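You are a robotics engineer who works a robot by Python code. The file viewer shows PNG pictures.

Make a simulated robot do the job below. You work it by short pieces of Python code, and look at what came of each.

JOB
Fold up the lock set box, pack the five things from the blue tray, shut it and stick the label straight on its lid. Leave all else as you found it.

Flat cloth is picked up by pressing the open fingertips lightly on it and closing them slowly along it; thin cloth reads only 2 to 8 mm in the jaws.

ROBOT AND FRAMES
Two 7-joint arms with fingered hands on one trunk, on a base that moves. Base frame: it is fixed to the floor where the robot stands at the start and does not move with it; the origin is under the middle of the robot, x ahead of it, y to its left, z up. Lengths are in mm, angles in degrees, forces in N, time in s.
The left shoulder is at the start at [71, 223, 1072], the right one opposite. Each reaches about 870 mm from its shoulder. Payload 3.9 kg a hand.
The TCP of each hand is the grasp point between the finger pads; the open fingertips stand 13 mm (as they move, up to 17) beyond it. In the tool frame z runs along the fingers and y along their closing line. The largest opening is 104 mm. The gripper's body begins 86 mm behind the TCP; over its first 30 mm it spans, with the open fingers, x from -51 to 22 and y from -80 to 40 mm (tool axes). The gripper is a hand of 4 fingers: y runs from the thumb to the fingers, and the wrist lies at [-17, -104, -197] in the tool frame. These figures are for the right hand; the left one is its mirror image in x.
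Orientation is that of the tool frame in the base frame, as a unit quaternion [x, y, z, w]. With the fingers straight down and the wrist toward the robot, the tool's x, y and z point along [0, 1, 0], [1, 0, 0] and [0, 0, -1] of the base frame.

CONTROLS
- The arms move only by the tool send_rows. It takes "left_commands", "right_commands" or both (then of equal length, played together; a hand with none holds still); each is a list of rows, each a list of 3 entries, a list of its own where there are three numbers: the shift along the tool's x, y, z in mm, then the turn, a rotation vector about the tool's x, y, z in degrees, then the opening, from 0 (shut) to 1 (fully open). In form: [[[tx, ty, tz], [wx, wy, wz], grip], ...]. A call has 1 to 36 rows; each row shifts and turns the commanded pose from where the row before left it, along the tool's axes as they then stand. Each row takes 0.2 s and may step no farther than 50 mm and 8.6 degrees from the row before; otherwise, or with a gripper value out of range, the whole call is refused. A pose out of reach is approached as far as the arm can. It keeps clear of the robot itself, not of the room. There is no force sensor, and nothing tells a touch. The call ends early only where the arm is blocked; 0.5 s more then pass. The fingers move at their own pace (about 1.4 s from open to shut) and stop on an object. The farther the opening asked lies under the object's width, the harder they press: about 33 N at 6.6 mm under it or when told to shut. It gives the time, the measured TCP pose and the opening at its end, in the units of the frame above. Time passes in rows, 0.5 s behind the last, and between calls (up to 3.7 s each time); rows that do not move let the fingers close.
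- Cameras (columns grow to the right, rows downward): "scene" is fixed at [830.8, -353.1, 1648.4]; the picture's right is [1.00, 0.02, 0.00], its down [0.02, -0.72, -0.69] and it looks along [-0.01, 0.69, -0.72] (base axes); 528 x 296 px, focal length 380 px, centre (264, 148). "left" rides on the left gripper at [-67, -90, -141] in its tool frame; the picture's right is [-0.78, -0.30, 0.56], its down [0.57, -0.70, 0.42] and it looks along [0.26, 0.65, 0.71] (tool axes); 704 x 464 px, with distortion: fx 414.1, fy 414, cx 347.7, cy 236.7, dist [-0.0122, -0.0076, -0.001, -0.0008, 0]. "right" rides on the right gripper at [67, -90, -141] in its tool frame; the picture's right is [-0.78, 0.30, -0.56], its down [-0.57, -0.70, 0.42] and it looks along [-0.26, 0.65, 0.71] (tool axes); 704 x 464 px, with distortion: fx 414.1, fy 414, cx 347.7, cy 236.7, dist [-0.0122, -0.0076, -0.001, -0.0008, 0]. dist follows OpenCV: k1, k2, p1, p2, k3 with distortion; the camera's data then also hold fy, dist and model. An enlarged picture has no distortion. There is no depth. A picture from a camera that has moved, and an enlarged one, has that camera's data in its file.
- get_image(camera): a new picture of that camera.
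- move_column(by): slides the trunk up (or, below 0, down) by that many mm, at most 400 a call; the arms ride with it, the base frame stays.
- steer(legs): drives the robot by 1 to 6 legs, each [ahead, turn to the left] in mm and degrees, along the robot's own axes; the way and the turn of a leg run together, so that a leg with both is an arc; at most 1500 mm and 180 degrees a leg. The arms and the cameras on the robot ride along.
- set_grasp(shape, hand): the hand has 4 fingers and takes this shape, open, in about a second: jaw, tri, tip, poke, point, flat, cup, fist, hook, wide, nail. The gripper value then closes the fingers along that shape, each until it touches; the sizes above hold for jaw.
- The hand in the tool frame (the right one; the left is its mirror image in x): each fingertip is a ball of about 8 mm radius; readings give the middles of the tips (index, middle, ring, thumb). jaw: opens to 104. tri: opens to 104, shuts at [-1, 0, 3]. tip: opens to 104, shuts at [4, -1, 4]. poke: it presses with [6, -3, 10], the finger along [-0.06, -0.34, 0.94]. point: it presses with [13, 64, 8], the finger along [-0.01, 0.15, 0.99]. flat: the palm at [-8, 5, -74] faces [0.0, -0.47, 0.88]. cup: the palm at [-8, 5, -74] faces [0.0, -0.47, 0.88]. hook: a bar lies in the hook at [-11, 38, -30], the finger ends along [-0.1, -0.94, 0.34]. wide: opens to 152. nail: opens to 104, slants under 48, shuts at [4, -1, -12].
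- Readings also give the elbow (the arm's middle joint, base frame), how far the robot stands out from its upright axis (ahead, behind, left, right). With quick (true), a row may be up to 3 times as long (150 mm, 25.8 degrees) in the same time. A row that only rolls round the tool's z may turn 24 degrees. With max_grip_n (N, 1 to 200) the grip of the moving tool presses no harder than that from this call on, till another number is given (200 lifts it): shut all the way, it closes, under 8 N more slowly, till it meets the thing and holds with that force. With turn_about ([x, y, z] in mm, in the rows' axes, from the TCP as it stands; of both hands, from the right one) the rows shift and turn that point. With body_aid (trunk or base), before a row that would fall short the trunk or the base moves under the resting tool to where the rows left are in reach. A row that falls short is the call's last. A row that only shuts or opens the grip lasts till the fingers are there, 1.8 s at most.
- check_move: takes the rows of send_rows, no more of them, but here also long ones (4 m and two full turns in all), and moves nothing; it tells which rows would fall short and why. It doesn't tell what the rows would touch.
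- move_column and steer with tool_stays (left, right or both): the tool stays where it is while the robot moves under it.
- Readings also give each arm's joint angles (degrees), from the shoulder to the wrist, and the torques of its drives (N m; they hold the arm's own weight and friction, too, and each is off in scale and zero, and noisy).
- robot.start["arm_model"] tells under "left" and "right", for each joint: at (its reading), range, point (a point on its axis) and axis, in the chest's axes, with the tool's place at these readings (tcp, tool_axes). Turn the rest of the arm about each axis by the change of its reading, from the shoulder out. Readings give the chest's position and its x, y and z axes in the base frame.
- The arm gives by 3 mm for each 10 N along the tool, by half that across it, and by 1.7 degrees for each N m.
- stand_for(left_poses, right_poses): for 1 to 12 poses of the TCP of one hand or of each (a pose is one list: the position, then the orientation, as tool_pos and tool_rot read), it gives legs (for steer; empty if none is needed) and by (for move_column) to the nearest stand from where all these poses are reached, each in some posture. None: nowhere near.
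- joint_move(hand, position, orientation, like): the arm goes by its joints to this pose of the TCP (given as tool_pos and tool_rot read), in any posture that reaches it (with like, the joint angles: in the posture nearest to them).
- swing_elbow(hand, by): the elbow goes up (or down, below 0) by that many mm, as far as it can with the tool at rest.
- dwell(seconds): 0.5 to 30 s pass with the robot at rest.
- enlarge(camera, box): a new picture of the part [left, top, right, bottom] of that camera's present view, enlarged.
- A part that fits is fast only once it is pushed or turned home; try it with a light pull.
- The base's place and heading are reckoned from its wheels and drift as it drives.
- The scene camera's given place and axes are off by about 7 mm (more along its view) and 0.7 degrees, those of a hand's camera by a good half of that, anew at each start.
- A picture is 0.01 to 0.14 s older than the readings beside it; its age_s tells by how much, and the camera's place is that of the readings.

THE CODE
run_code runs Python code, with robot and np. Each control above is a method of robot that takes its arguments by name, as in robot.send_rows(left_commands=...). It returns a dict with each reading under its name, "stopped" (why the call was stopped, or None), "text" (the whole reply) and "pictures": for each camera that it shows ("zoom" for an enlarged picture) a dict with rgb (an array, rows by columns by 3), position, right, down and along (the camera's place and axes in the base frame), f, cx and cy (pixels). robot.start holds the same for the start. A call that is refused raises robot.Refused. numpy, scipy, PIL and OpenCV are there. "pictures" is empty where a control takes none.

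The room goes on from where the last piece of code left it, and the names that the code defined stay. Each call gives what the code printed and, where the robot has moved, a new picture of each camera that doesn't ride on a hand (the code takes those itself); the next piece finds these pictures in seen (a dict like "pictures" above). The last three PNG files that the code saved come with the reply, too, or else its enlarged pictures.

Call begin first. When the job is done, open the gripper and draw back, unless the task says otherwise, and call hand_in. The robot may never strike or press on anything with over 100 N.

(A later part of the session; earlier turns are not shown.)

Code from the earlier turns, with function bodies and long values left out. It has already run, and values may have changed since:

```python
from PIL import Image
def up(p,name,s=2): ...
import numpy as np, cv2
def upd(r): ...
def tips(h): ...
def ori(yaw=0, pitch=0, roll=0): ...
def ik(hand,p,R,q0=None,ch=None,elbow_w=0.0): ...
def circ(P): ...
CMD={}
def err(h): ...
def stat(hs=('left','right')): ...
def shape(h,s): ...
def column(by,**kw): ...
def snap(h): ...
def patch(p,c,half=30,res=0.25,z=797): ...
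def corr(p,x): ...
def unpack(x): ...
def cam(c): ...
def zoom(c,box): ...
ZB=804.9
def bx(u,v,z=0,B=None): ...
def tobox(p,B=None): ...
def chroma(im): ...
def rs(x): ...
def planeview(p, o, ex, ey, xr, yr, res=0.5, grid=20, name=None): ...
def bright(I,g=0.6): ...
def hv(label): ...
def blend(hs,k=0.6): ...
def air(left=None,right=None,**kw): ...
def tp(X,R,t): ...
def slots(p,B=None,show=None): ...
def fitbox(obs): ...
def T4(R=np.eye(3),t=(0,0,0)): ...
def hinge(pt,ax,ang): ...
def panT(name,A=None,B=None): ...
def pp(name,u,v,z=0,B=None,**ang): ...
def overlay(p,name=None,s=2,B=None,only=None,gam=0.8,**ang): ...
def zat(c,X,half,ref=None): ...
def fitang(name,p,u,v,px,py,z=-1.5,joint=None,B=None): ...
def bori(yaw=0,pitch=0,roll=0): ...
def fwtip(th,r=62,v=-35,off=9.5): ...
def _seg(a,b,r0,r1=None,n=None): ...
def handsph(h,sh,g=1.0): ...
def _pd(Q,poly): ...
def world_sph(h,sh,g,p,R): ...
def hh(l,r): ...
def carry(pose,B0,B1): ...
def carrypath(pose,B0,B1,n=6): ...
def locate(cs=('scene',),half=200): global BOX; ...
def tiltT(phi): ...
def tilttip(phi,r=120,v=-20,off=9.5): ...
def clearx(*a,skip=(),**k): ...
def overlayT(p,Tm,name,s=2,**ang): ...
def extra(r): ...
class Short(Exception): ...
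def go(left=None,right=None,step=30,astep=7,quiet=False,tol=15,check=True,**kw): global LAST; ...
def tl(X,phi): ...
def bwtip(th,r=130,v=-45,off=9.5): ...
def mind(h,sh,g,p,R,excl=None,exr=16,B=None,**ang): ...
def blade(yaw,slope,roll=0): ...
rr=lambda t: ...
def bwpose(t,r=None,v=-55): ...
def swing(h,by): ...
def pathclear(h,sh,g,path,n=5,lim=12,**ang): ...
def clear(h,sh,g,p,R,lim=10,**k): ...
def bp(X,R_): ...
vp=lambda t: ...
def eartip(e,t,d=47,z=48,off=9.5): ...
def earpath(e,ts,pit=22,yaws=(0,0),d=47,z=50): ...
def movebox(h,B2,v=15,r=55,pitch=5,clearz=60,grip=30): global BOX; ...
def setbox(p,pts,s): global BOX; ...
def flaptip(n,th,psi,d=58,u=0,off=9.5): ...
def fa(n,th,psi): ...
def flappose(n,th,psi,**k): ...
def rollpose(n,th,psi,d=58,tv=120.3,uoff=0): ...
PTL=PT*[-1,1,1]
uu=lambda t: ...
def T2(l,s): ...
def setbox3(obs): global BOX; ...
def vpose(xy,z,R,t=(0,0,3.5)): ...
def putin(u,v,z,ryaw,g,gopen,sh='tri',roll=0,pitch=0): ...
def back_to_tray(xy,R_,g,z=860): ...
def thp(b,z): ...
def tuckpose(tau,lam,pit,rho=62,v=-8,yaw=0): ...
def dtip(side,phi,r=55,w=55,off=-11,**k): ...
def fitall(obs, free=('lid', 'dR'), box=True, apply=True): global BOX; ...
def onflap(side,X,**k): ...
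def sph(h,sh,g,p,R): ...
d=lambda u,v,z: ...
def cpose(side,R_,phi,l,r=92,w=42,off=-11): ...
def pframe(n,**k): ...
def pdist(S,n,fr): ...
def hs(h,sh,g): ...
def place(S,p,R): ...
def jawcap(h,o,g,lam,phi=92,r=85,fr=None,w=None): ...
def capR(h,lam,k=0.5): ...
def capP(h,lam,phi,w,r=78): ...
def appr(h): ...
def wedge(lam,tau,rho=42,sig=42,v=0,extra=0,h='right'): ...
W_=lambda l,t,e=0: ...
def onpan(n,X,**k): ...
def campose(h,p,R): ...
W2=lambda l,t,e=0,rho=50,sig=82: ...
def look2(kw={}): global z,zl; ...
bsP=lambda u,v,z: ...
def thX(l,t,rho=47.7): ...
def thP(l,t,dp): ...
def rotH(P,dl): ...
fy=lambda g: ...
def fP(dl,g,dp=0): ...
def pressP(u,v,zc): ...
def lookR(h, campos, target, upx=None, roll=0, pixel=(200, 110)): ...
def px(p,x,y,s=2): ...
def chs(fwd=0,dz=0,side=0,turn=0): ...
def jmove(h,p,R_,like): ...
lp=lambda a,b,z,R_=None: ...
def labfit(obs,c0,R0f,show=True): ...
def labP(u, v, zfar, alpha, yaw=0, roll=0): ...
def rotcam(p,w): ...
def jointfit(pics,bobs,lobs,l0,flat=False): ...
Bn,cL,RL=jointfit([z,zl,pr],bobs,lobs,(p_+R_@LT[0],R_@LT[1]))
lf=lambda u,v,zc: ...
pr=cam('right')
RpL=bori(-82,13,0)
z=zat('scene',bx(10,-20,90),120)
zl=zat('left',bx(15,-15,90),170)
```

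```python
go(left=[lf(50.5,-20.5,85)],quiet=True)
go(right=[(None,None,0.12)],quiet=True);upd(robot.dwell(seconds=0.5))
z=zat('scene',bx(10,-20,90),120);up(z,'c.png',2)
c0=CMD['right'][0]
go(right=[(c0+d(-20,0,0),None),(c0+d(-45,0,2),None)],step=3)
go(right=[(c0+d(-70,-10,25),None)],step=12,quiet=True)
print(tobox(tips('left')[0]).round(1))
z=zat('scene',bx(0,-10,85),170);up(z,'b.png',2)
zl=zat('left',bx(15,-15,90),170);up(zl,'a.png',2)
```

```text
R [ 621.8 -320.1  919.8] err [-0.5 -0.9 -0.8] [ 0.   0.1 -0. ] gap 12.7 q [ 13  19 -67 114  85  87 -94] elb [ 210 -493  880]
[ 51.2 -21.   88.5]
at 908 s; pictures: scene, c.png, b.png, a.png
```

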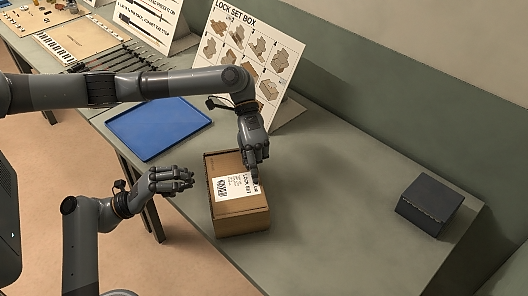

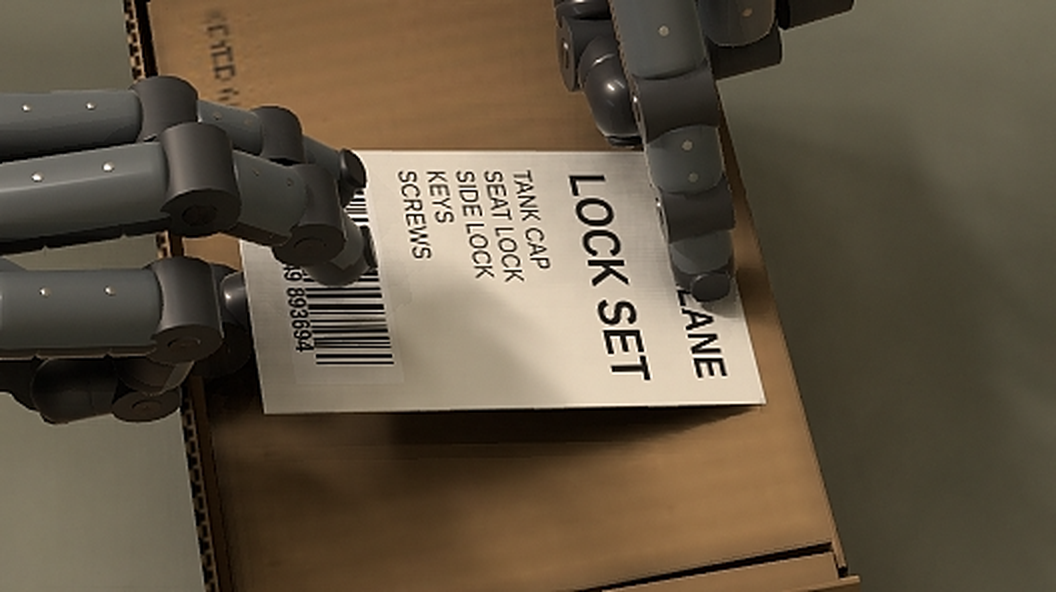

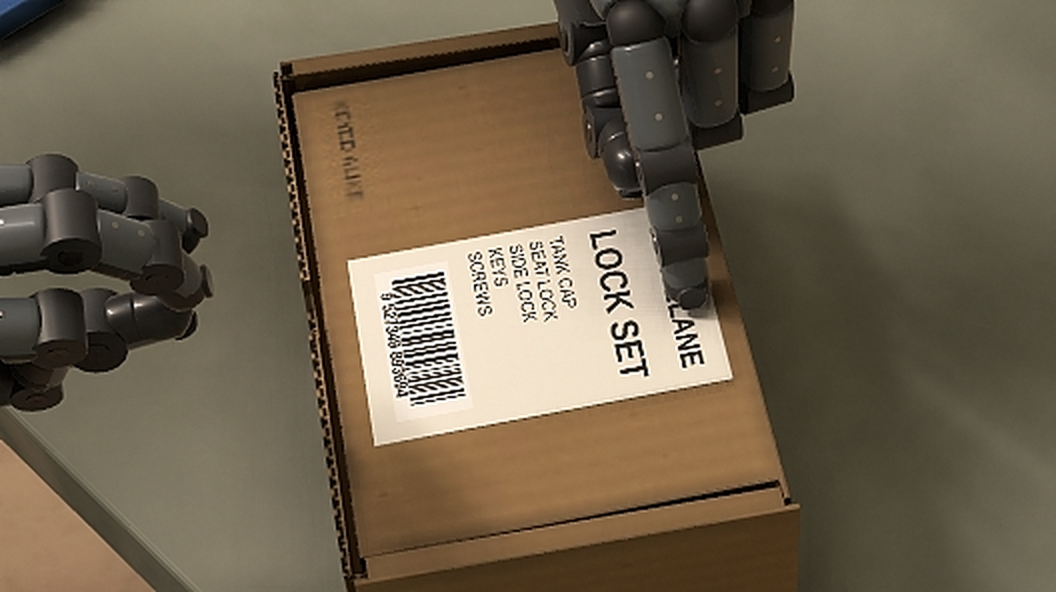

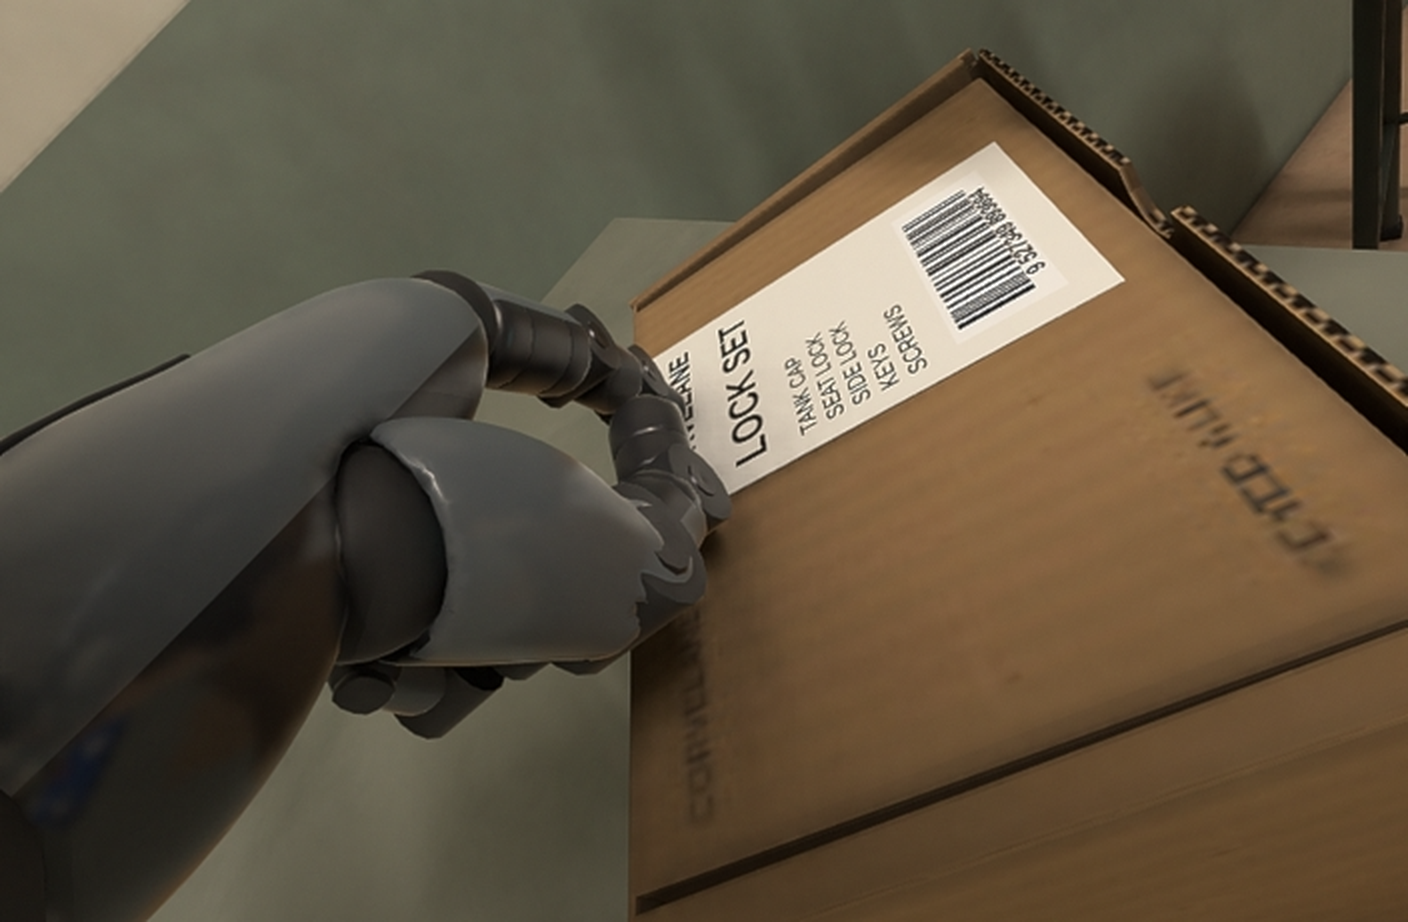

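```python
go(left=[lf(50.5,-20.5,95)],step=3,quiet=True)
air(left=[lf(40,20,130),lf(20,90,170)],quiet=True);upd(robot.dwell(seconds=0.5))
z=zat('scene',bx(0,0,85),190);zl=zat('left',bx(0,0,85),200)
up(z,'a.png',2);up(zl,'b.png',2)
o,A=pframe('lid',lid=92,bw=90)
planeview(z,bx(0,0,79.5),d(0,-1,0),(pp('lid',150,0,0,lid=92)-pp('lid',250,0,0,lid=92))/100,(-125,125),(-85,85),res=0.25,grid=20,name='c.png')
```

```text
at 911 s; pictures: scene, a.png, b.png, c.png
```

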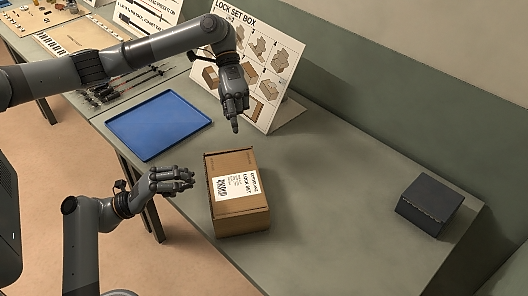

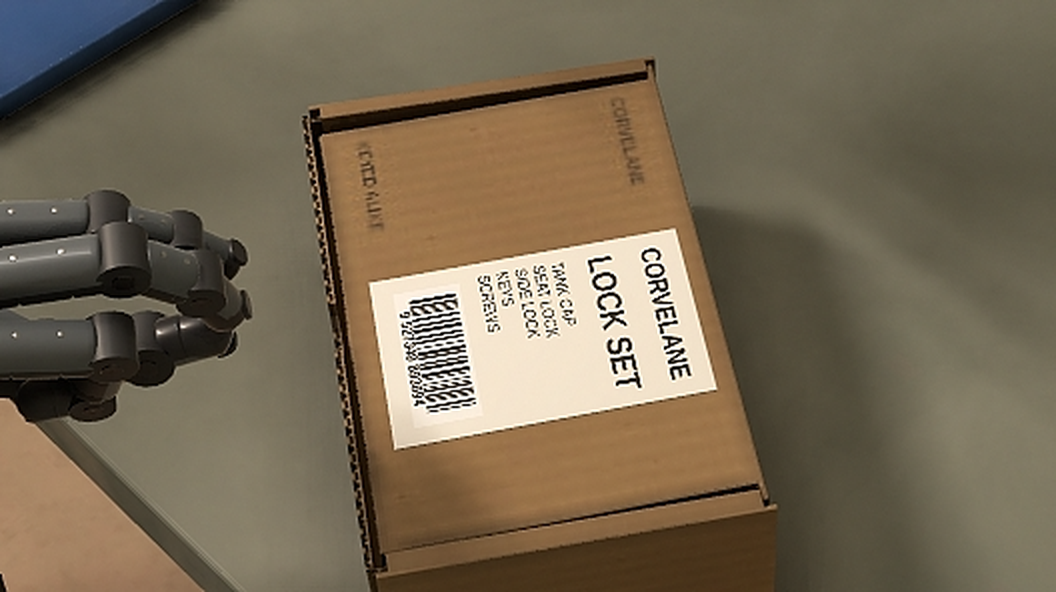

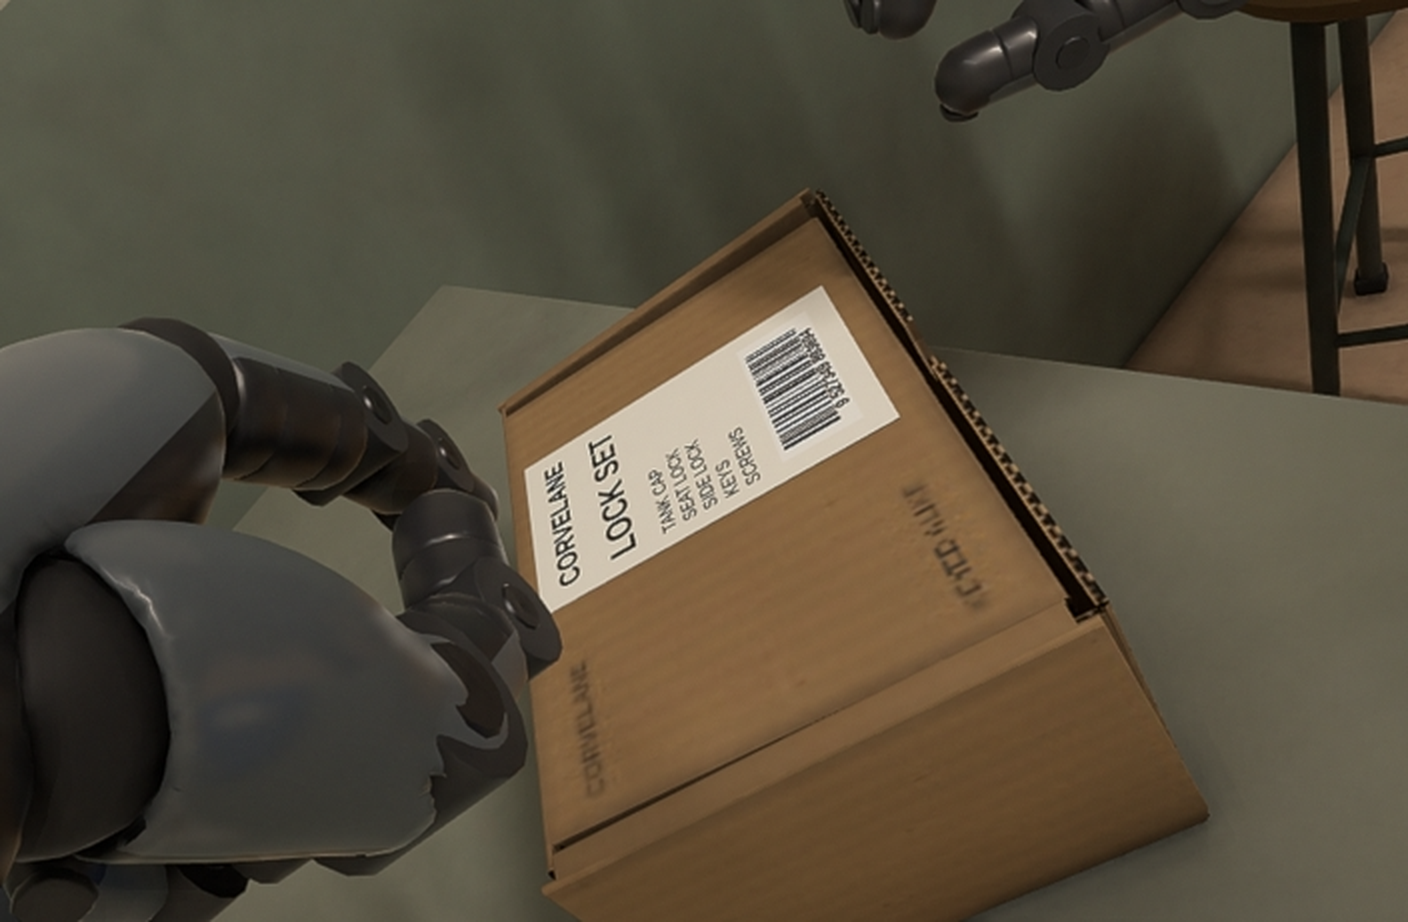

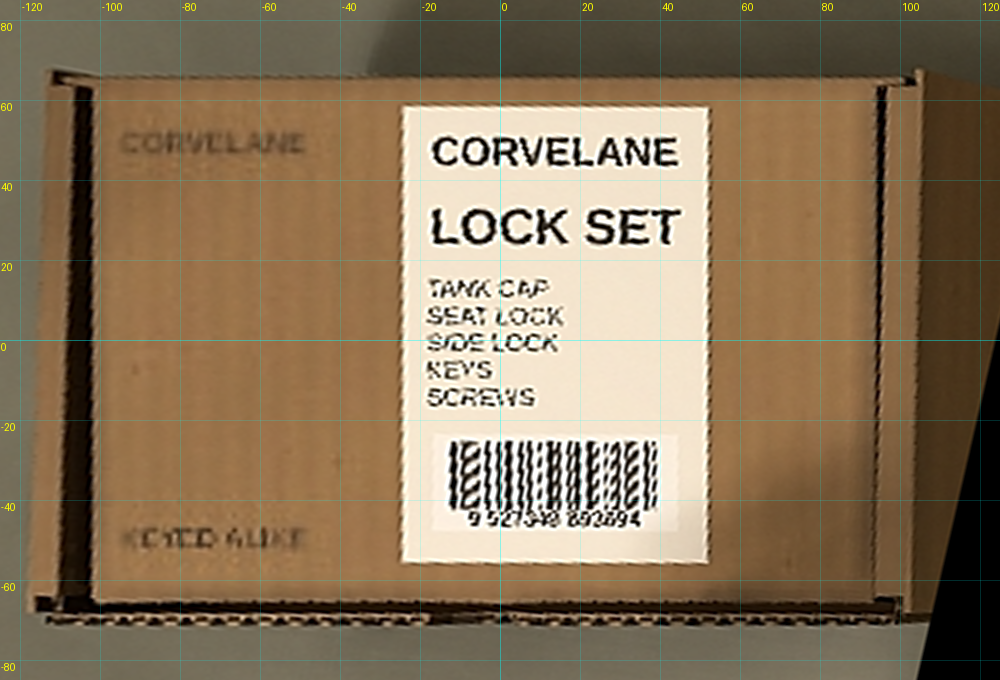

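```python
air(right=[(CMD['right'][0]+d(0,-60,50),None),(CMD['right'][0]+d(40,-220,90),bori(10,70,0))],quiet=True)
RpL=bori(-80,9,0)
zlid=lambda u:88.5+(u-50)*0.035
pts_=[(1,-20),(45,-20),(45,6),(1,6),(-42,6),(-42,-20),(-42,-46),(1,-46),(45,-46)]
air(left=[lf(1,-20,115)],quiet=True)
for u,v in pts_:
    air(left=[lf(u,v,zlid(u)+9)],quiet=True,step=15)
    go(left=[lf(u,v,zlid(u)+1),lf(u,v,zlid(u)-5.5)],quiet=True,step=4);upd(robot.dwell(seconds=0.6))
    print((u,v),tobox(tips('left')[0]).round(1),err('left')[0].round(1))
    go(left=[lf(u,v,zlid(u)+9)],quiet=True,step=7)
air(left=[lf(30,20,135),lf(20,90,170)],quiet=True);upd(robot.dwell(seconds=0.5))
z=zat('scene',bx(0,0,85),190);zl=zat('left',bx(0,0,85),200)
up(z,'a.png',2);up(zl,'b.png',2)
planeview(z,bx(0,0,79.5),d(0,-1,0),(pp('lid',150,0,0,lid=92)-pp('lid',250,0,0,lid=92))/100,(-125,125),(-85,85),res=0.25,grid=20,name='c.png')
```

```text
Traceback (most recent call last):
  File "code214", line 1, in <module>
    air(right=[(CMD['right'][0]+d(0,-60,50),None),(CMD['right'][0]+d(40,-220,90),bori(10,70,0))],quiet=True)
    ~~~^^^^^^^^^^^^^^^^^^^^^^^^^^^^^^^^^^^^^^^^^^^^^^^^^^^^^^^^^^^^^^^^^^^^^^^^^^^^^^^^^^^^^^^^^^^^^^^^^^^^^
  File "code22", line 6, in air
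    ok=go(left=left,right=right,**kw);blend([h for h,v in(('left',left),('right',right)) if v]);return ok
  File "code44", line 14, in go
    if 'every row is in reach' not in t: raise Short('not sent: '+t[:600])
                                         ^^^^^^^^^^^^^^^^^^^^^^^^^^^^^^^^^
Short: not sent: right hand would fall short: row 5, 6, 7, 8, 9 (row 5: joint 4 at its end (1 is at the shoulder); short by 26.0 mm and 2.0 degrees; another posture of the arm reaches the last pose; with body_aid the robot looks for a place from which the rows are in reach)
right fingertips at the last pose, as now bent (base frame): [[734.0, 19.0, 1044.0], [742.0, 2.0, 1044.0], [693.0, -40.0, 1044.0], [728.0, 8.0, 1017.0]]
at 911 s; pictures: scene
```

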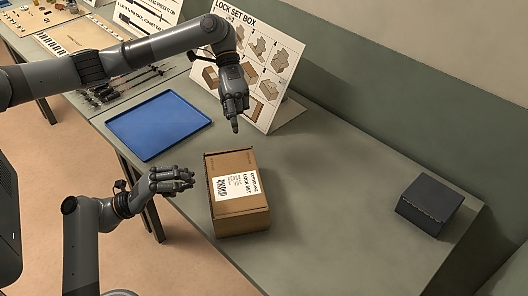

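```python
pR=[(CMD['right'][0]+d(5,-40,40),None),(CMD['right'][0]+d(60,-130,50),None),(np.array([690,-560,990.]),ori(-25,70,0))]
print(pathclear('right','jaw',0.12,pR,lim=25))
air(right=pR)
RpL=bori(-80,9,0)
zlid=lambda u:88.5+(u-50)*0.035
pts_=[(1,-20),(45,-20),(45,6),(1,6),(-42,6),(-42,-20),(-42,-46),(1,-46),(45,-46)]
air(left=[lf(1,-20,115)],quiet=True)
for u,v in pts_:
    air(left=[lf(u,v,zlid(u)+9)],quiet=True,step=15)
    go(left=[lf(u,v,zlid(u)+1),lf(u,v,zlid(u)-5.5)],quiet=True,step=4);upd(robot.dwell(seconds=0.6))
    print((u,v),tobox(tips('left')[0]).round(1),err('left')[0].round(1))
    go(left=[lf(u,v,zlid(u)+9)],quiet=True,step=7)
air(left=[lf(30,20,135),lf(20,90,170)],quiet=True);upd(robot.dwell(seconds=0.5))
z=zat('scene',bx(0,0,85),190);zl=zat('left',bx(0,0,85),200)
up(z,'a.png',2);up(zl,'b.png',2)
planeview(z,bx(0,0,79.5),d(0,-1,0),(pp('lid',150,0,0,lid=92)-pp('lid',250,0,0,lid=92))/100,(-125,125),(-85,85),res=0.25,grid=20,name='c.png')
```

```text
['ok', 'ok', 'ok']
R [ 691.2 -560.7  988.9] err [ 1.2 -0.7 -1.1] [ 0.3 -0.2 -0.1] gap 12.7 q [ 16  57 -35 125 130  60 -87] elb [ 177 -648  999]
(1, -20) [ -0.9 -20.1  83.5] [-2.1  0.4  2.3]
(45, -20) [ 46.8 -19.4  85.1] [0.5 0.4 2.1]
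(45, 6) [45.   6.3 85.4] [ 0.2 -0.6  2.4]
(1, 6) [ 2.8  7.2 84.5] [ 1.3 -1.5  1.7]
(-42, 6) [-40.    5.4  83.1] [ 1.7 -2.   1.1]
(-42, -20) [-40.8 -20.8  82.7] [ 0.2 -1.3  2.2]
(-42, -46) [-40.8 -46.9  83.1] [-0.2 -1.7  2.5]
(1, -46) [  1.3 -47.6  84.8] [-0.1 -1.4  2.1]
(45, -46) [ 45.3 -47.4  85.6] [-1.  -0.9  2.2]
at 951 s; pictures: scene, a.png, b.png, c.png
```

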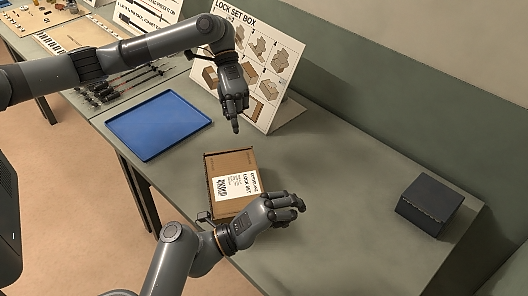

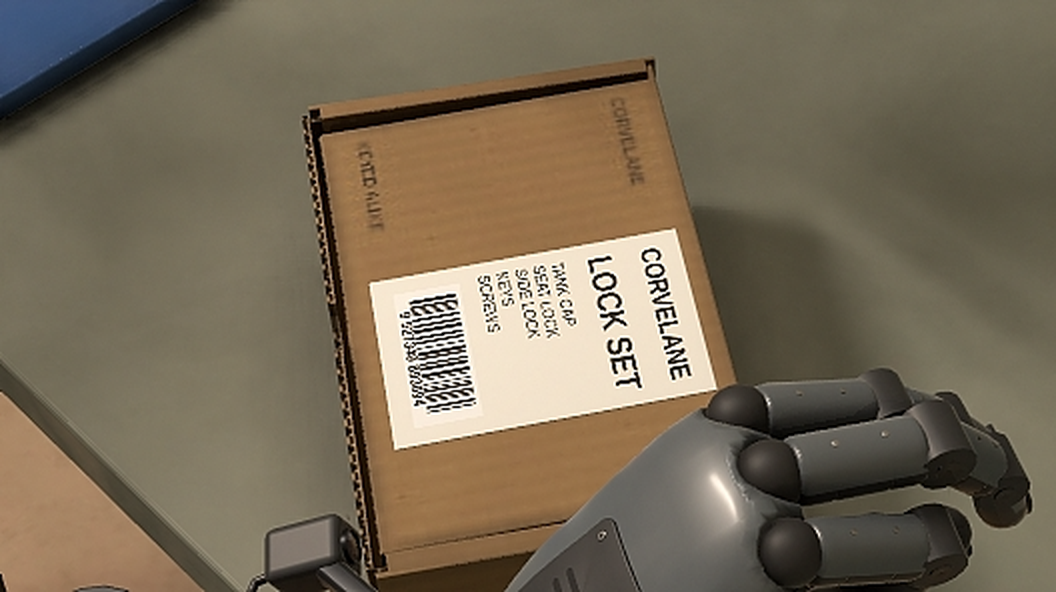

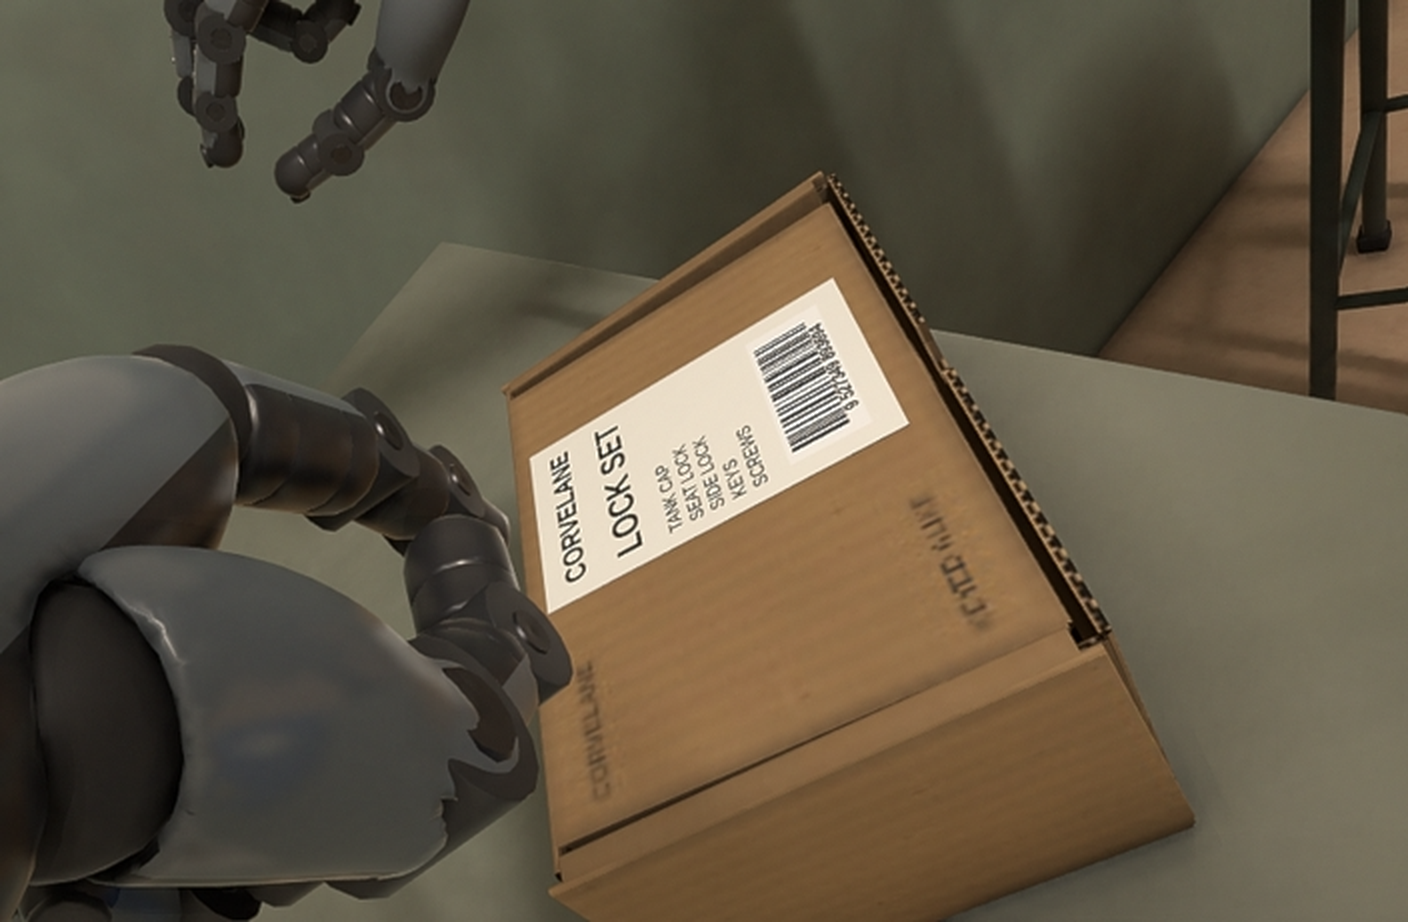

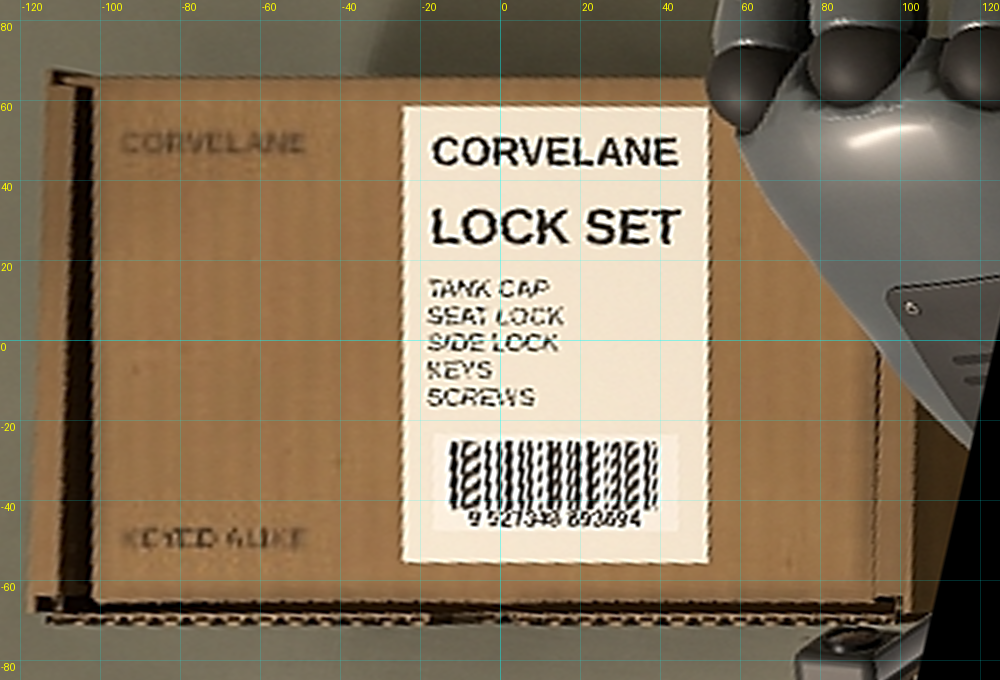

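```python
def pv(name):
    z=zat('scene',bx(0,0,85),190)
    planeview(z,bx(0,0,79.5),d(0,-1,0),(pp('lid',150,0,0,lid=92)-pp('lid',250,0,0,lid=92))/100,(-125,125),(-85,85),res=0.25,grid=20,name=name)
air(right=[(np.array([740,-630,1010.]),ori(-20,70,0))],quiet=True)
air(left=[lf(20,10,130),lf(1,-20,97)],quiet=True)
go(left=[lf(1,-20,87),lf(1,-20,77.5)],step=3);upd(robot.dwell(seconds=1.5))
go(left=[lf(1,-20,83)],step=3,quiet=True)
go(left=[lf(1,-27,83)],step=2);print(tobox(tips('left')[0]).round(1))
go(left=[lf(1,-27,97)],step=5,quiet=True)
air(left=[lf(30,20,135),lf(20,90,170)],quiet=True);upd(robot.dwell(seconds=0.5))
pv('c.png')
```

```text
L [ 730.4 -312.9  878.1] err [1.2 0.2 5.7] [-0.9  0.1  0.2] gap 0.0 q [ 48  36 -37  86  94 -75 -53] elb [ 557   66 1022]
L [ 727.6 -316.1  881. ] err [2.1 2.9 3.1] [-0.2 -0.1  0.3] gap 0.0 q [ 49  36 -37  86  94 -75 -52] elb [ 556   62 1024]
[  1.4 -21.8  85.5]
at 963 s; pictures: scene, c.png
```

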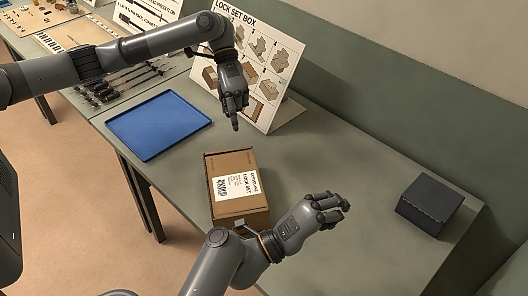

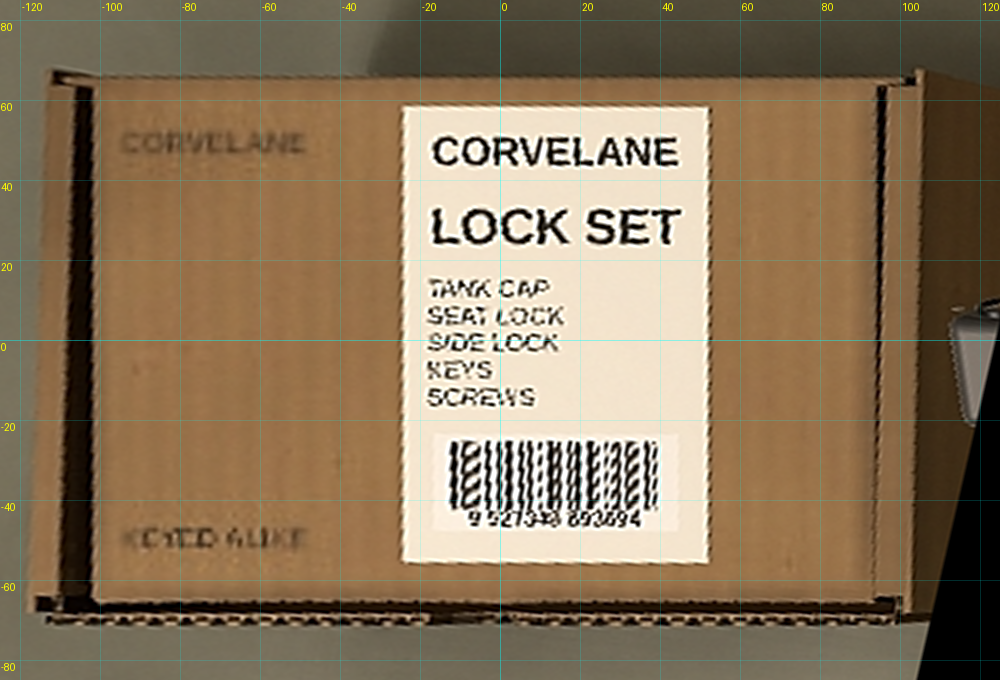

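```python
air(left=[(CMD['left'][0]+[-30,30,70],None),(np.array([665,-60,1060.]),ori(-95,25,0))],quiet=True)
shape('left','jaw');shape('right','jaw')
air(left=[(None,None,1.0)],right=[(np.array([740,-650,1040.]),ori(-20,70,0),1.0)],max_grip_n=200)
upd(robot.dwell(seconds=10))
s1=robot.get_image(camera='scene')['pictures']['scene']['rgb'];s0=robot.start['pictures']['scene']['rgb']
Image.fromarray(np.vstack([s0,s1]).astype(np.uint8)).resize((1056,1184),Image.BICUBIC).save('a.png')
Image.fromarray(np.clip(np.abs(s0.astype(int)-s1.astype(int))*4,0,255).astype(np.uint8)).resize((1056,592),Image.BICUBIC).save('b.png')
up(zat('scene',bx(0,0,45),260),'c.png',2)
```

```text
L [ 667.   -59.2 1061. ] err [ 2.   0.5 -0.4] [ 0.1 -0.1 -0. ] gap 96.1 q [  4  70  22 118 128 -78 -45] elb [ 412  270 1066]
R [ 739.9 -649.4 1040.7] err [-0.1  0.6  0.7] [-0.1  0.3 -0. ] gap 96.5 q [ 24  66 -28 113 140  43 -79] elb [ 187 -675 1046]
at 983 s; pictures: scene, a.png, b.png, c.png
```

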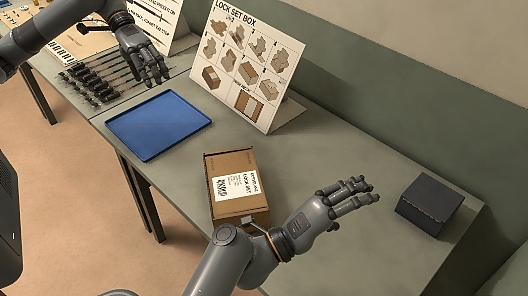

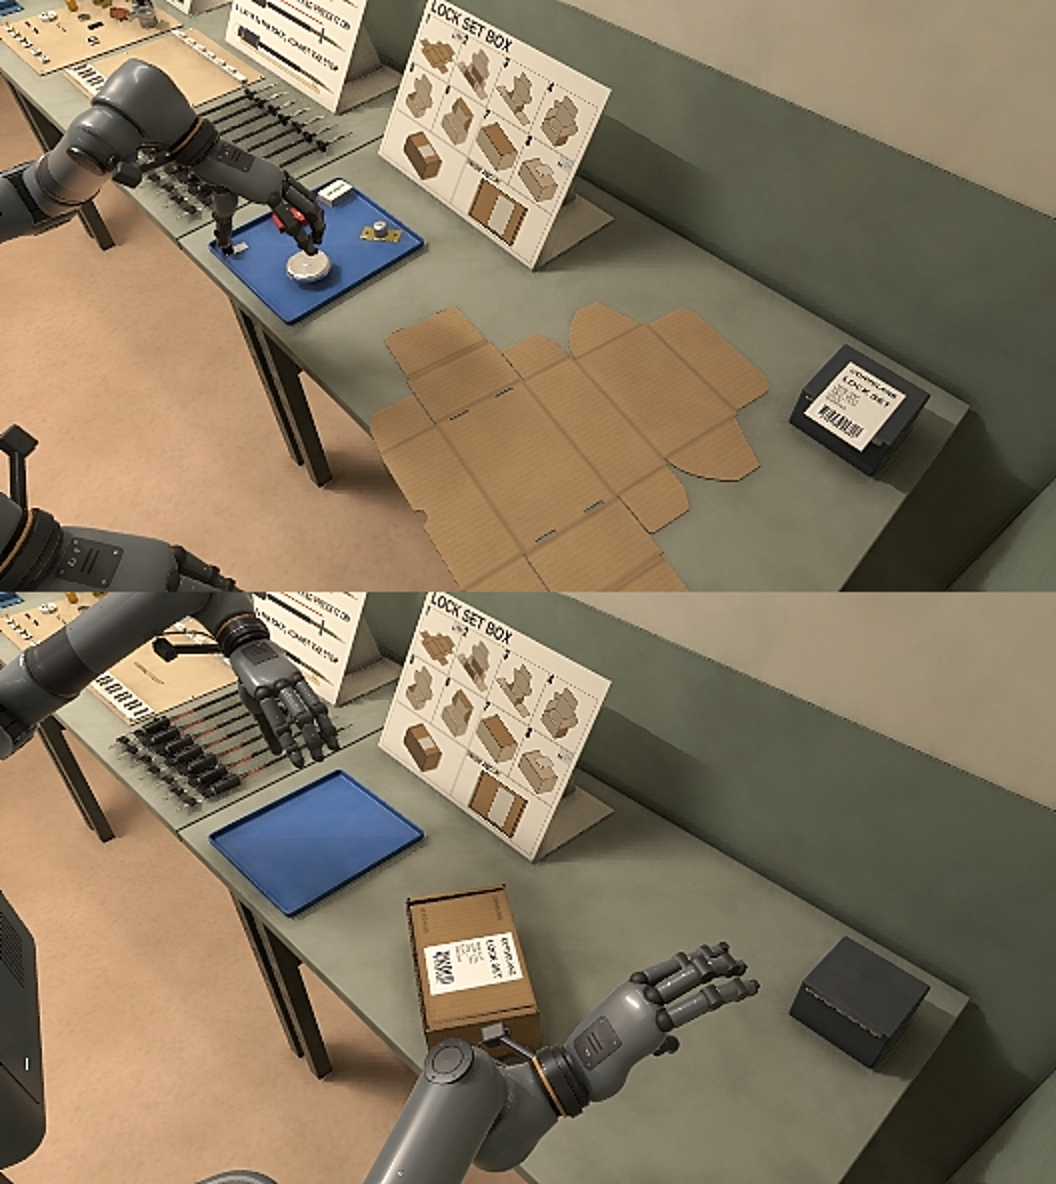

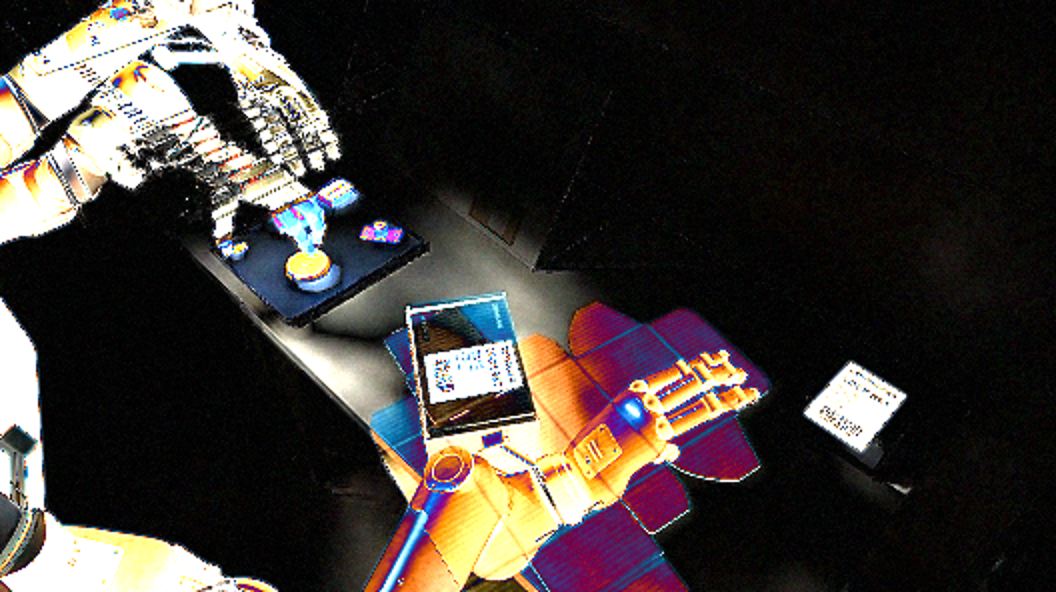

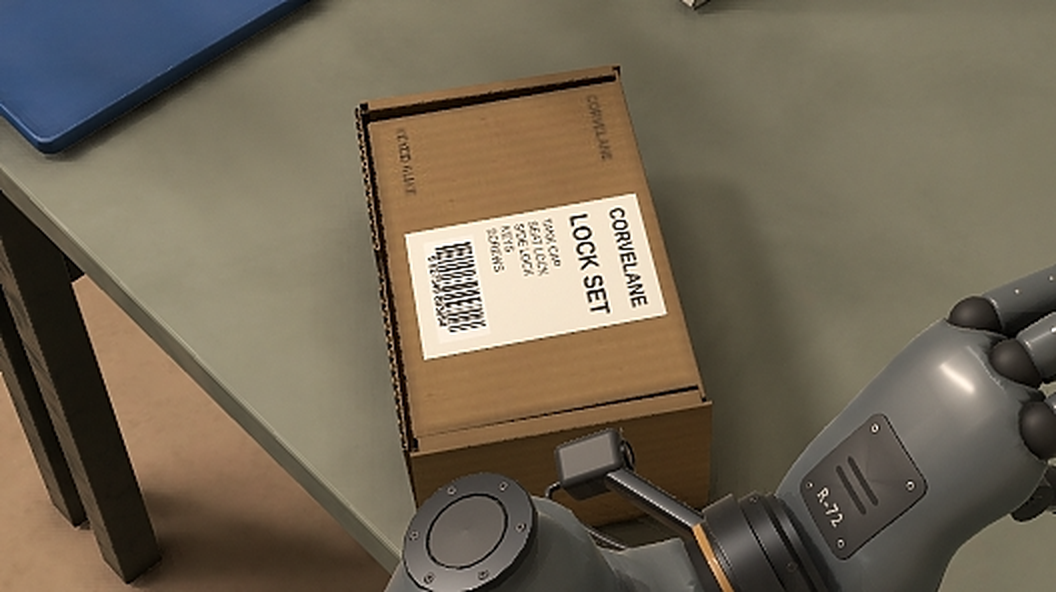

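```python
column(120);upd(robot.dwell(seconds=2));stat()
up(zat('scene',bx(0,0,45),260),'c.png',2)
```

```text
chest [ 156.3 -168.6 1270. ] None
L [ 666.7  -59.2 1180.6] err [-0.9  0.4 -0.2] [0. 0. 0.] gap 96.0 q [  3  70  22 118 129 -78 -45] elb [ 412  271 1183]
R [ 741.2 -647.5 1160.7] err [-0.7  2.4  1. ] [ 0.  -0.   0.2] gap 96.5 q [ 25  66 -28 113 140  43 -79] elb [ 190 -675 1171]
at 990 s; pictures: scene, c.png
```

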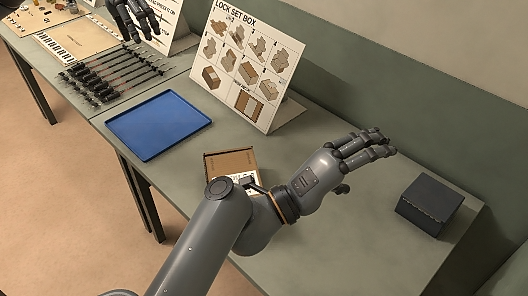

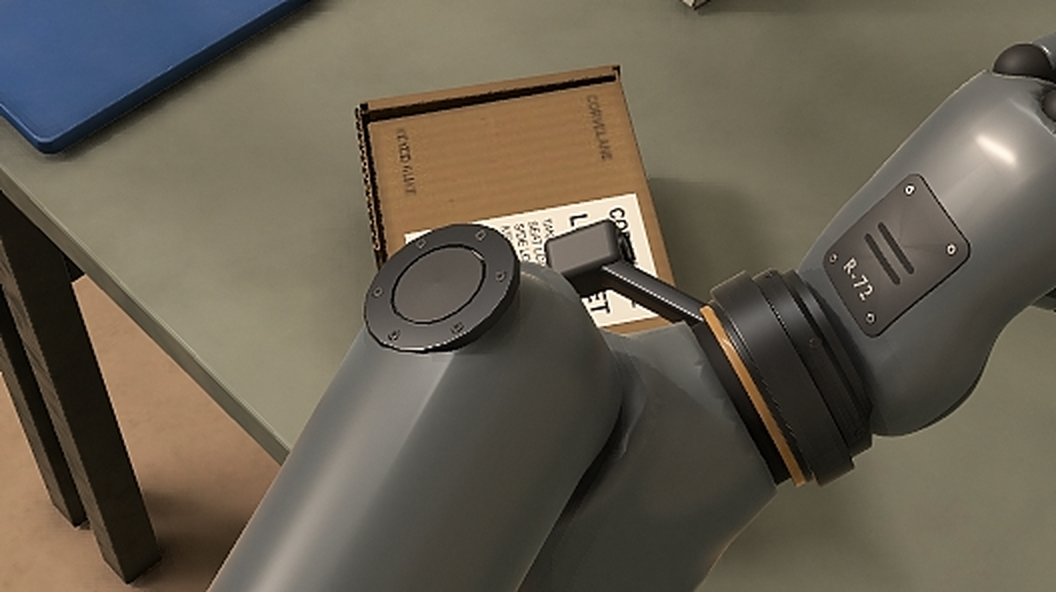

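Request:
hand_in()

```text
Handed in.
```

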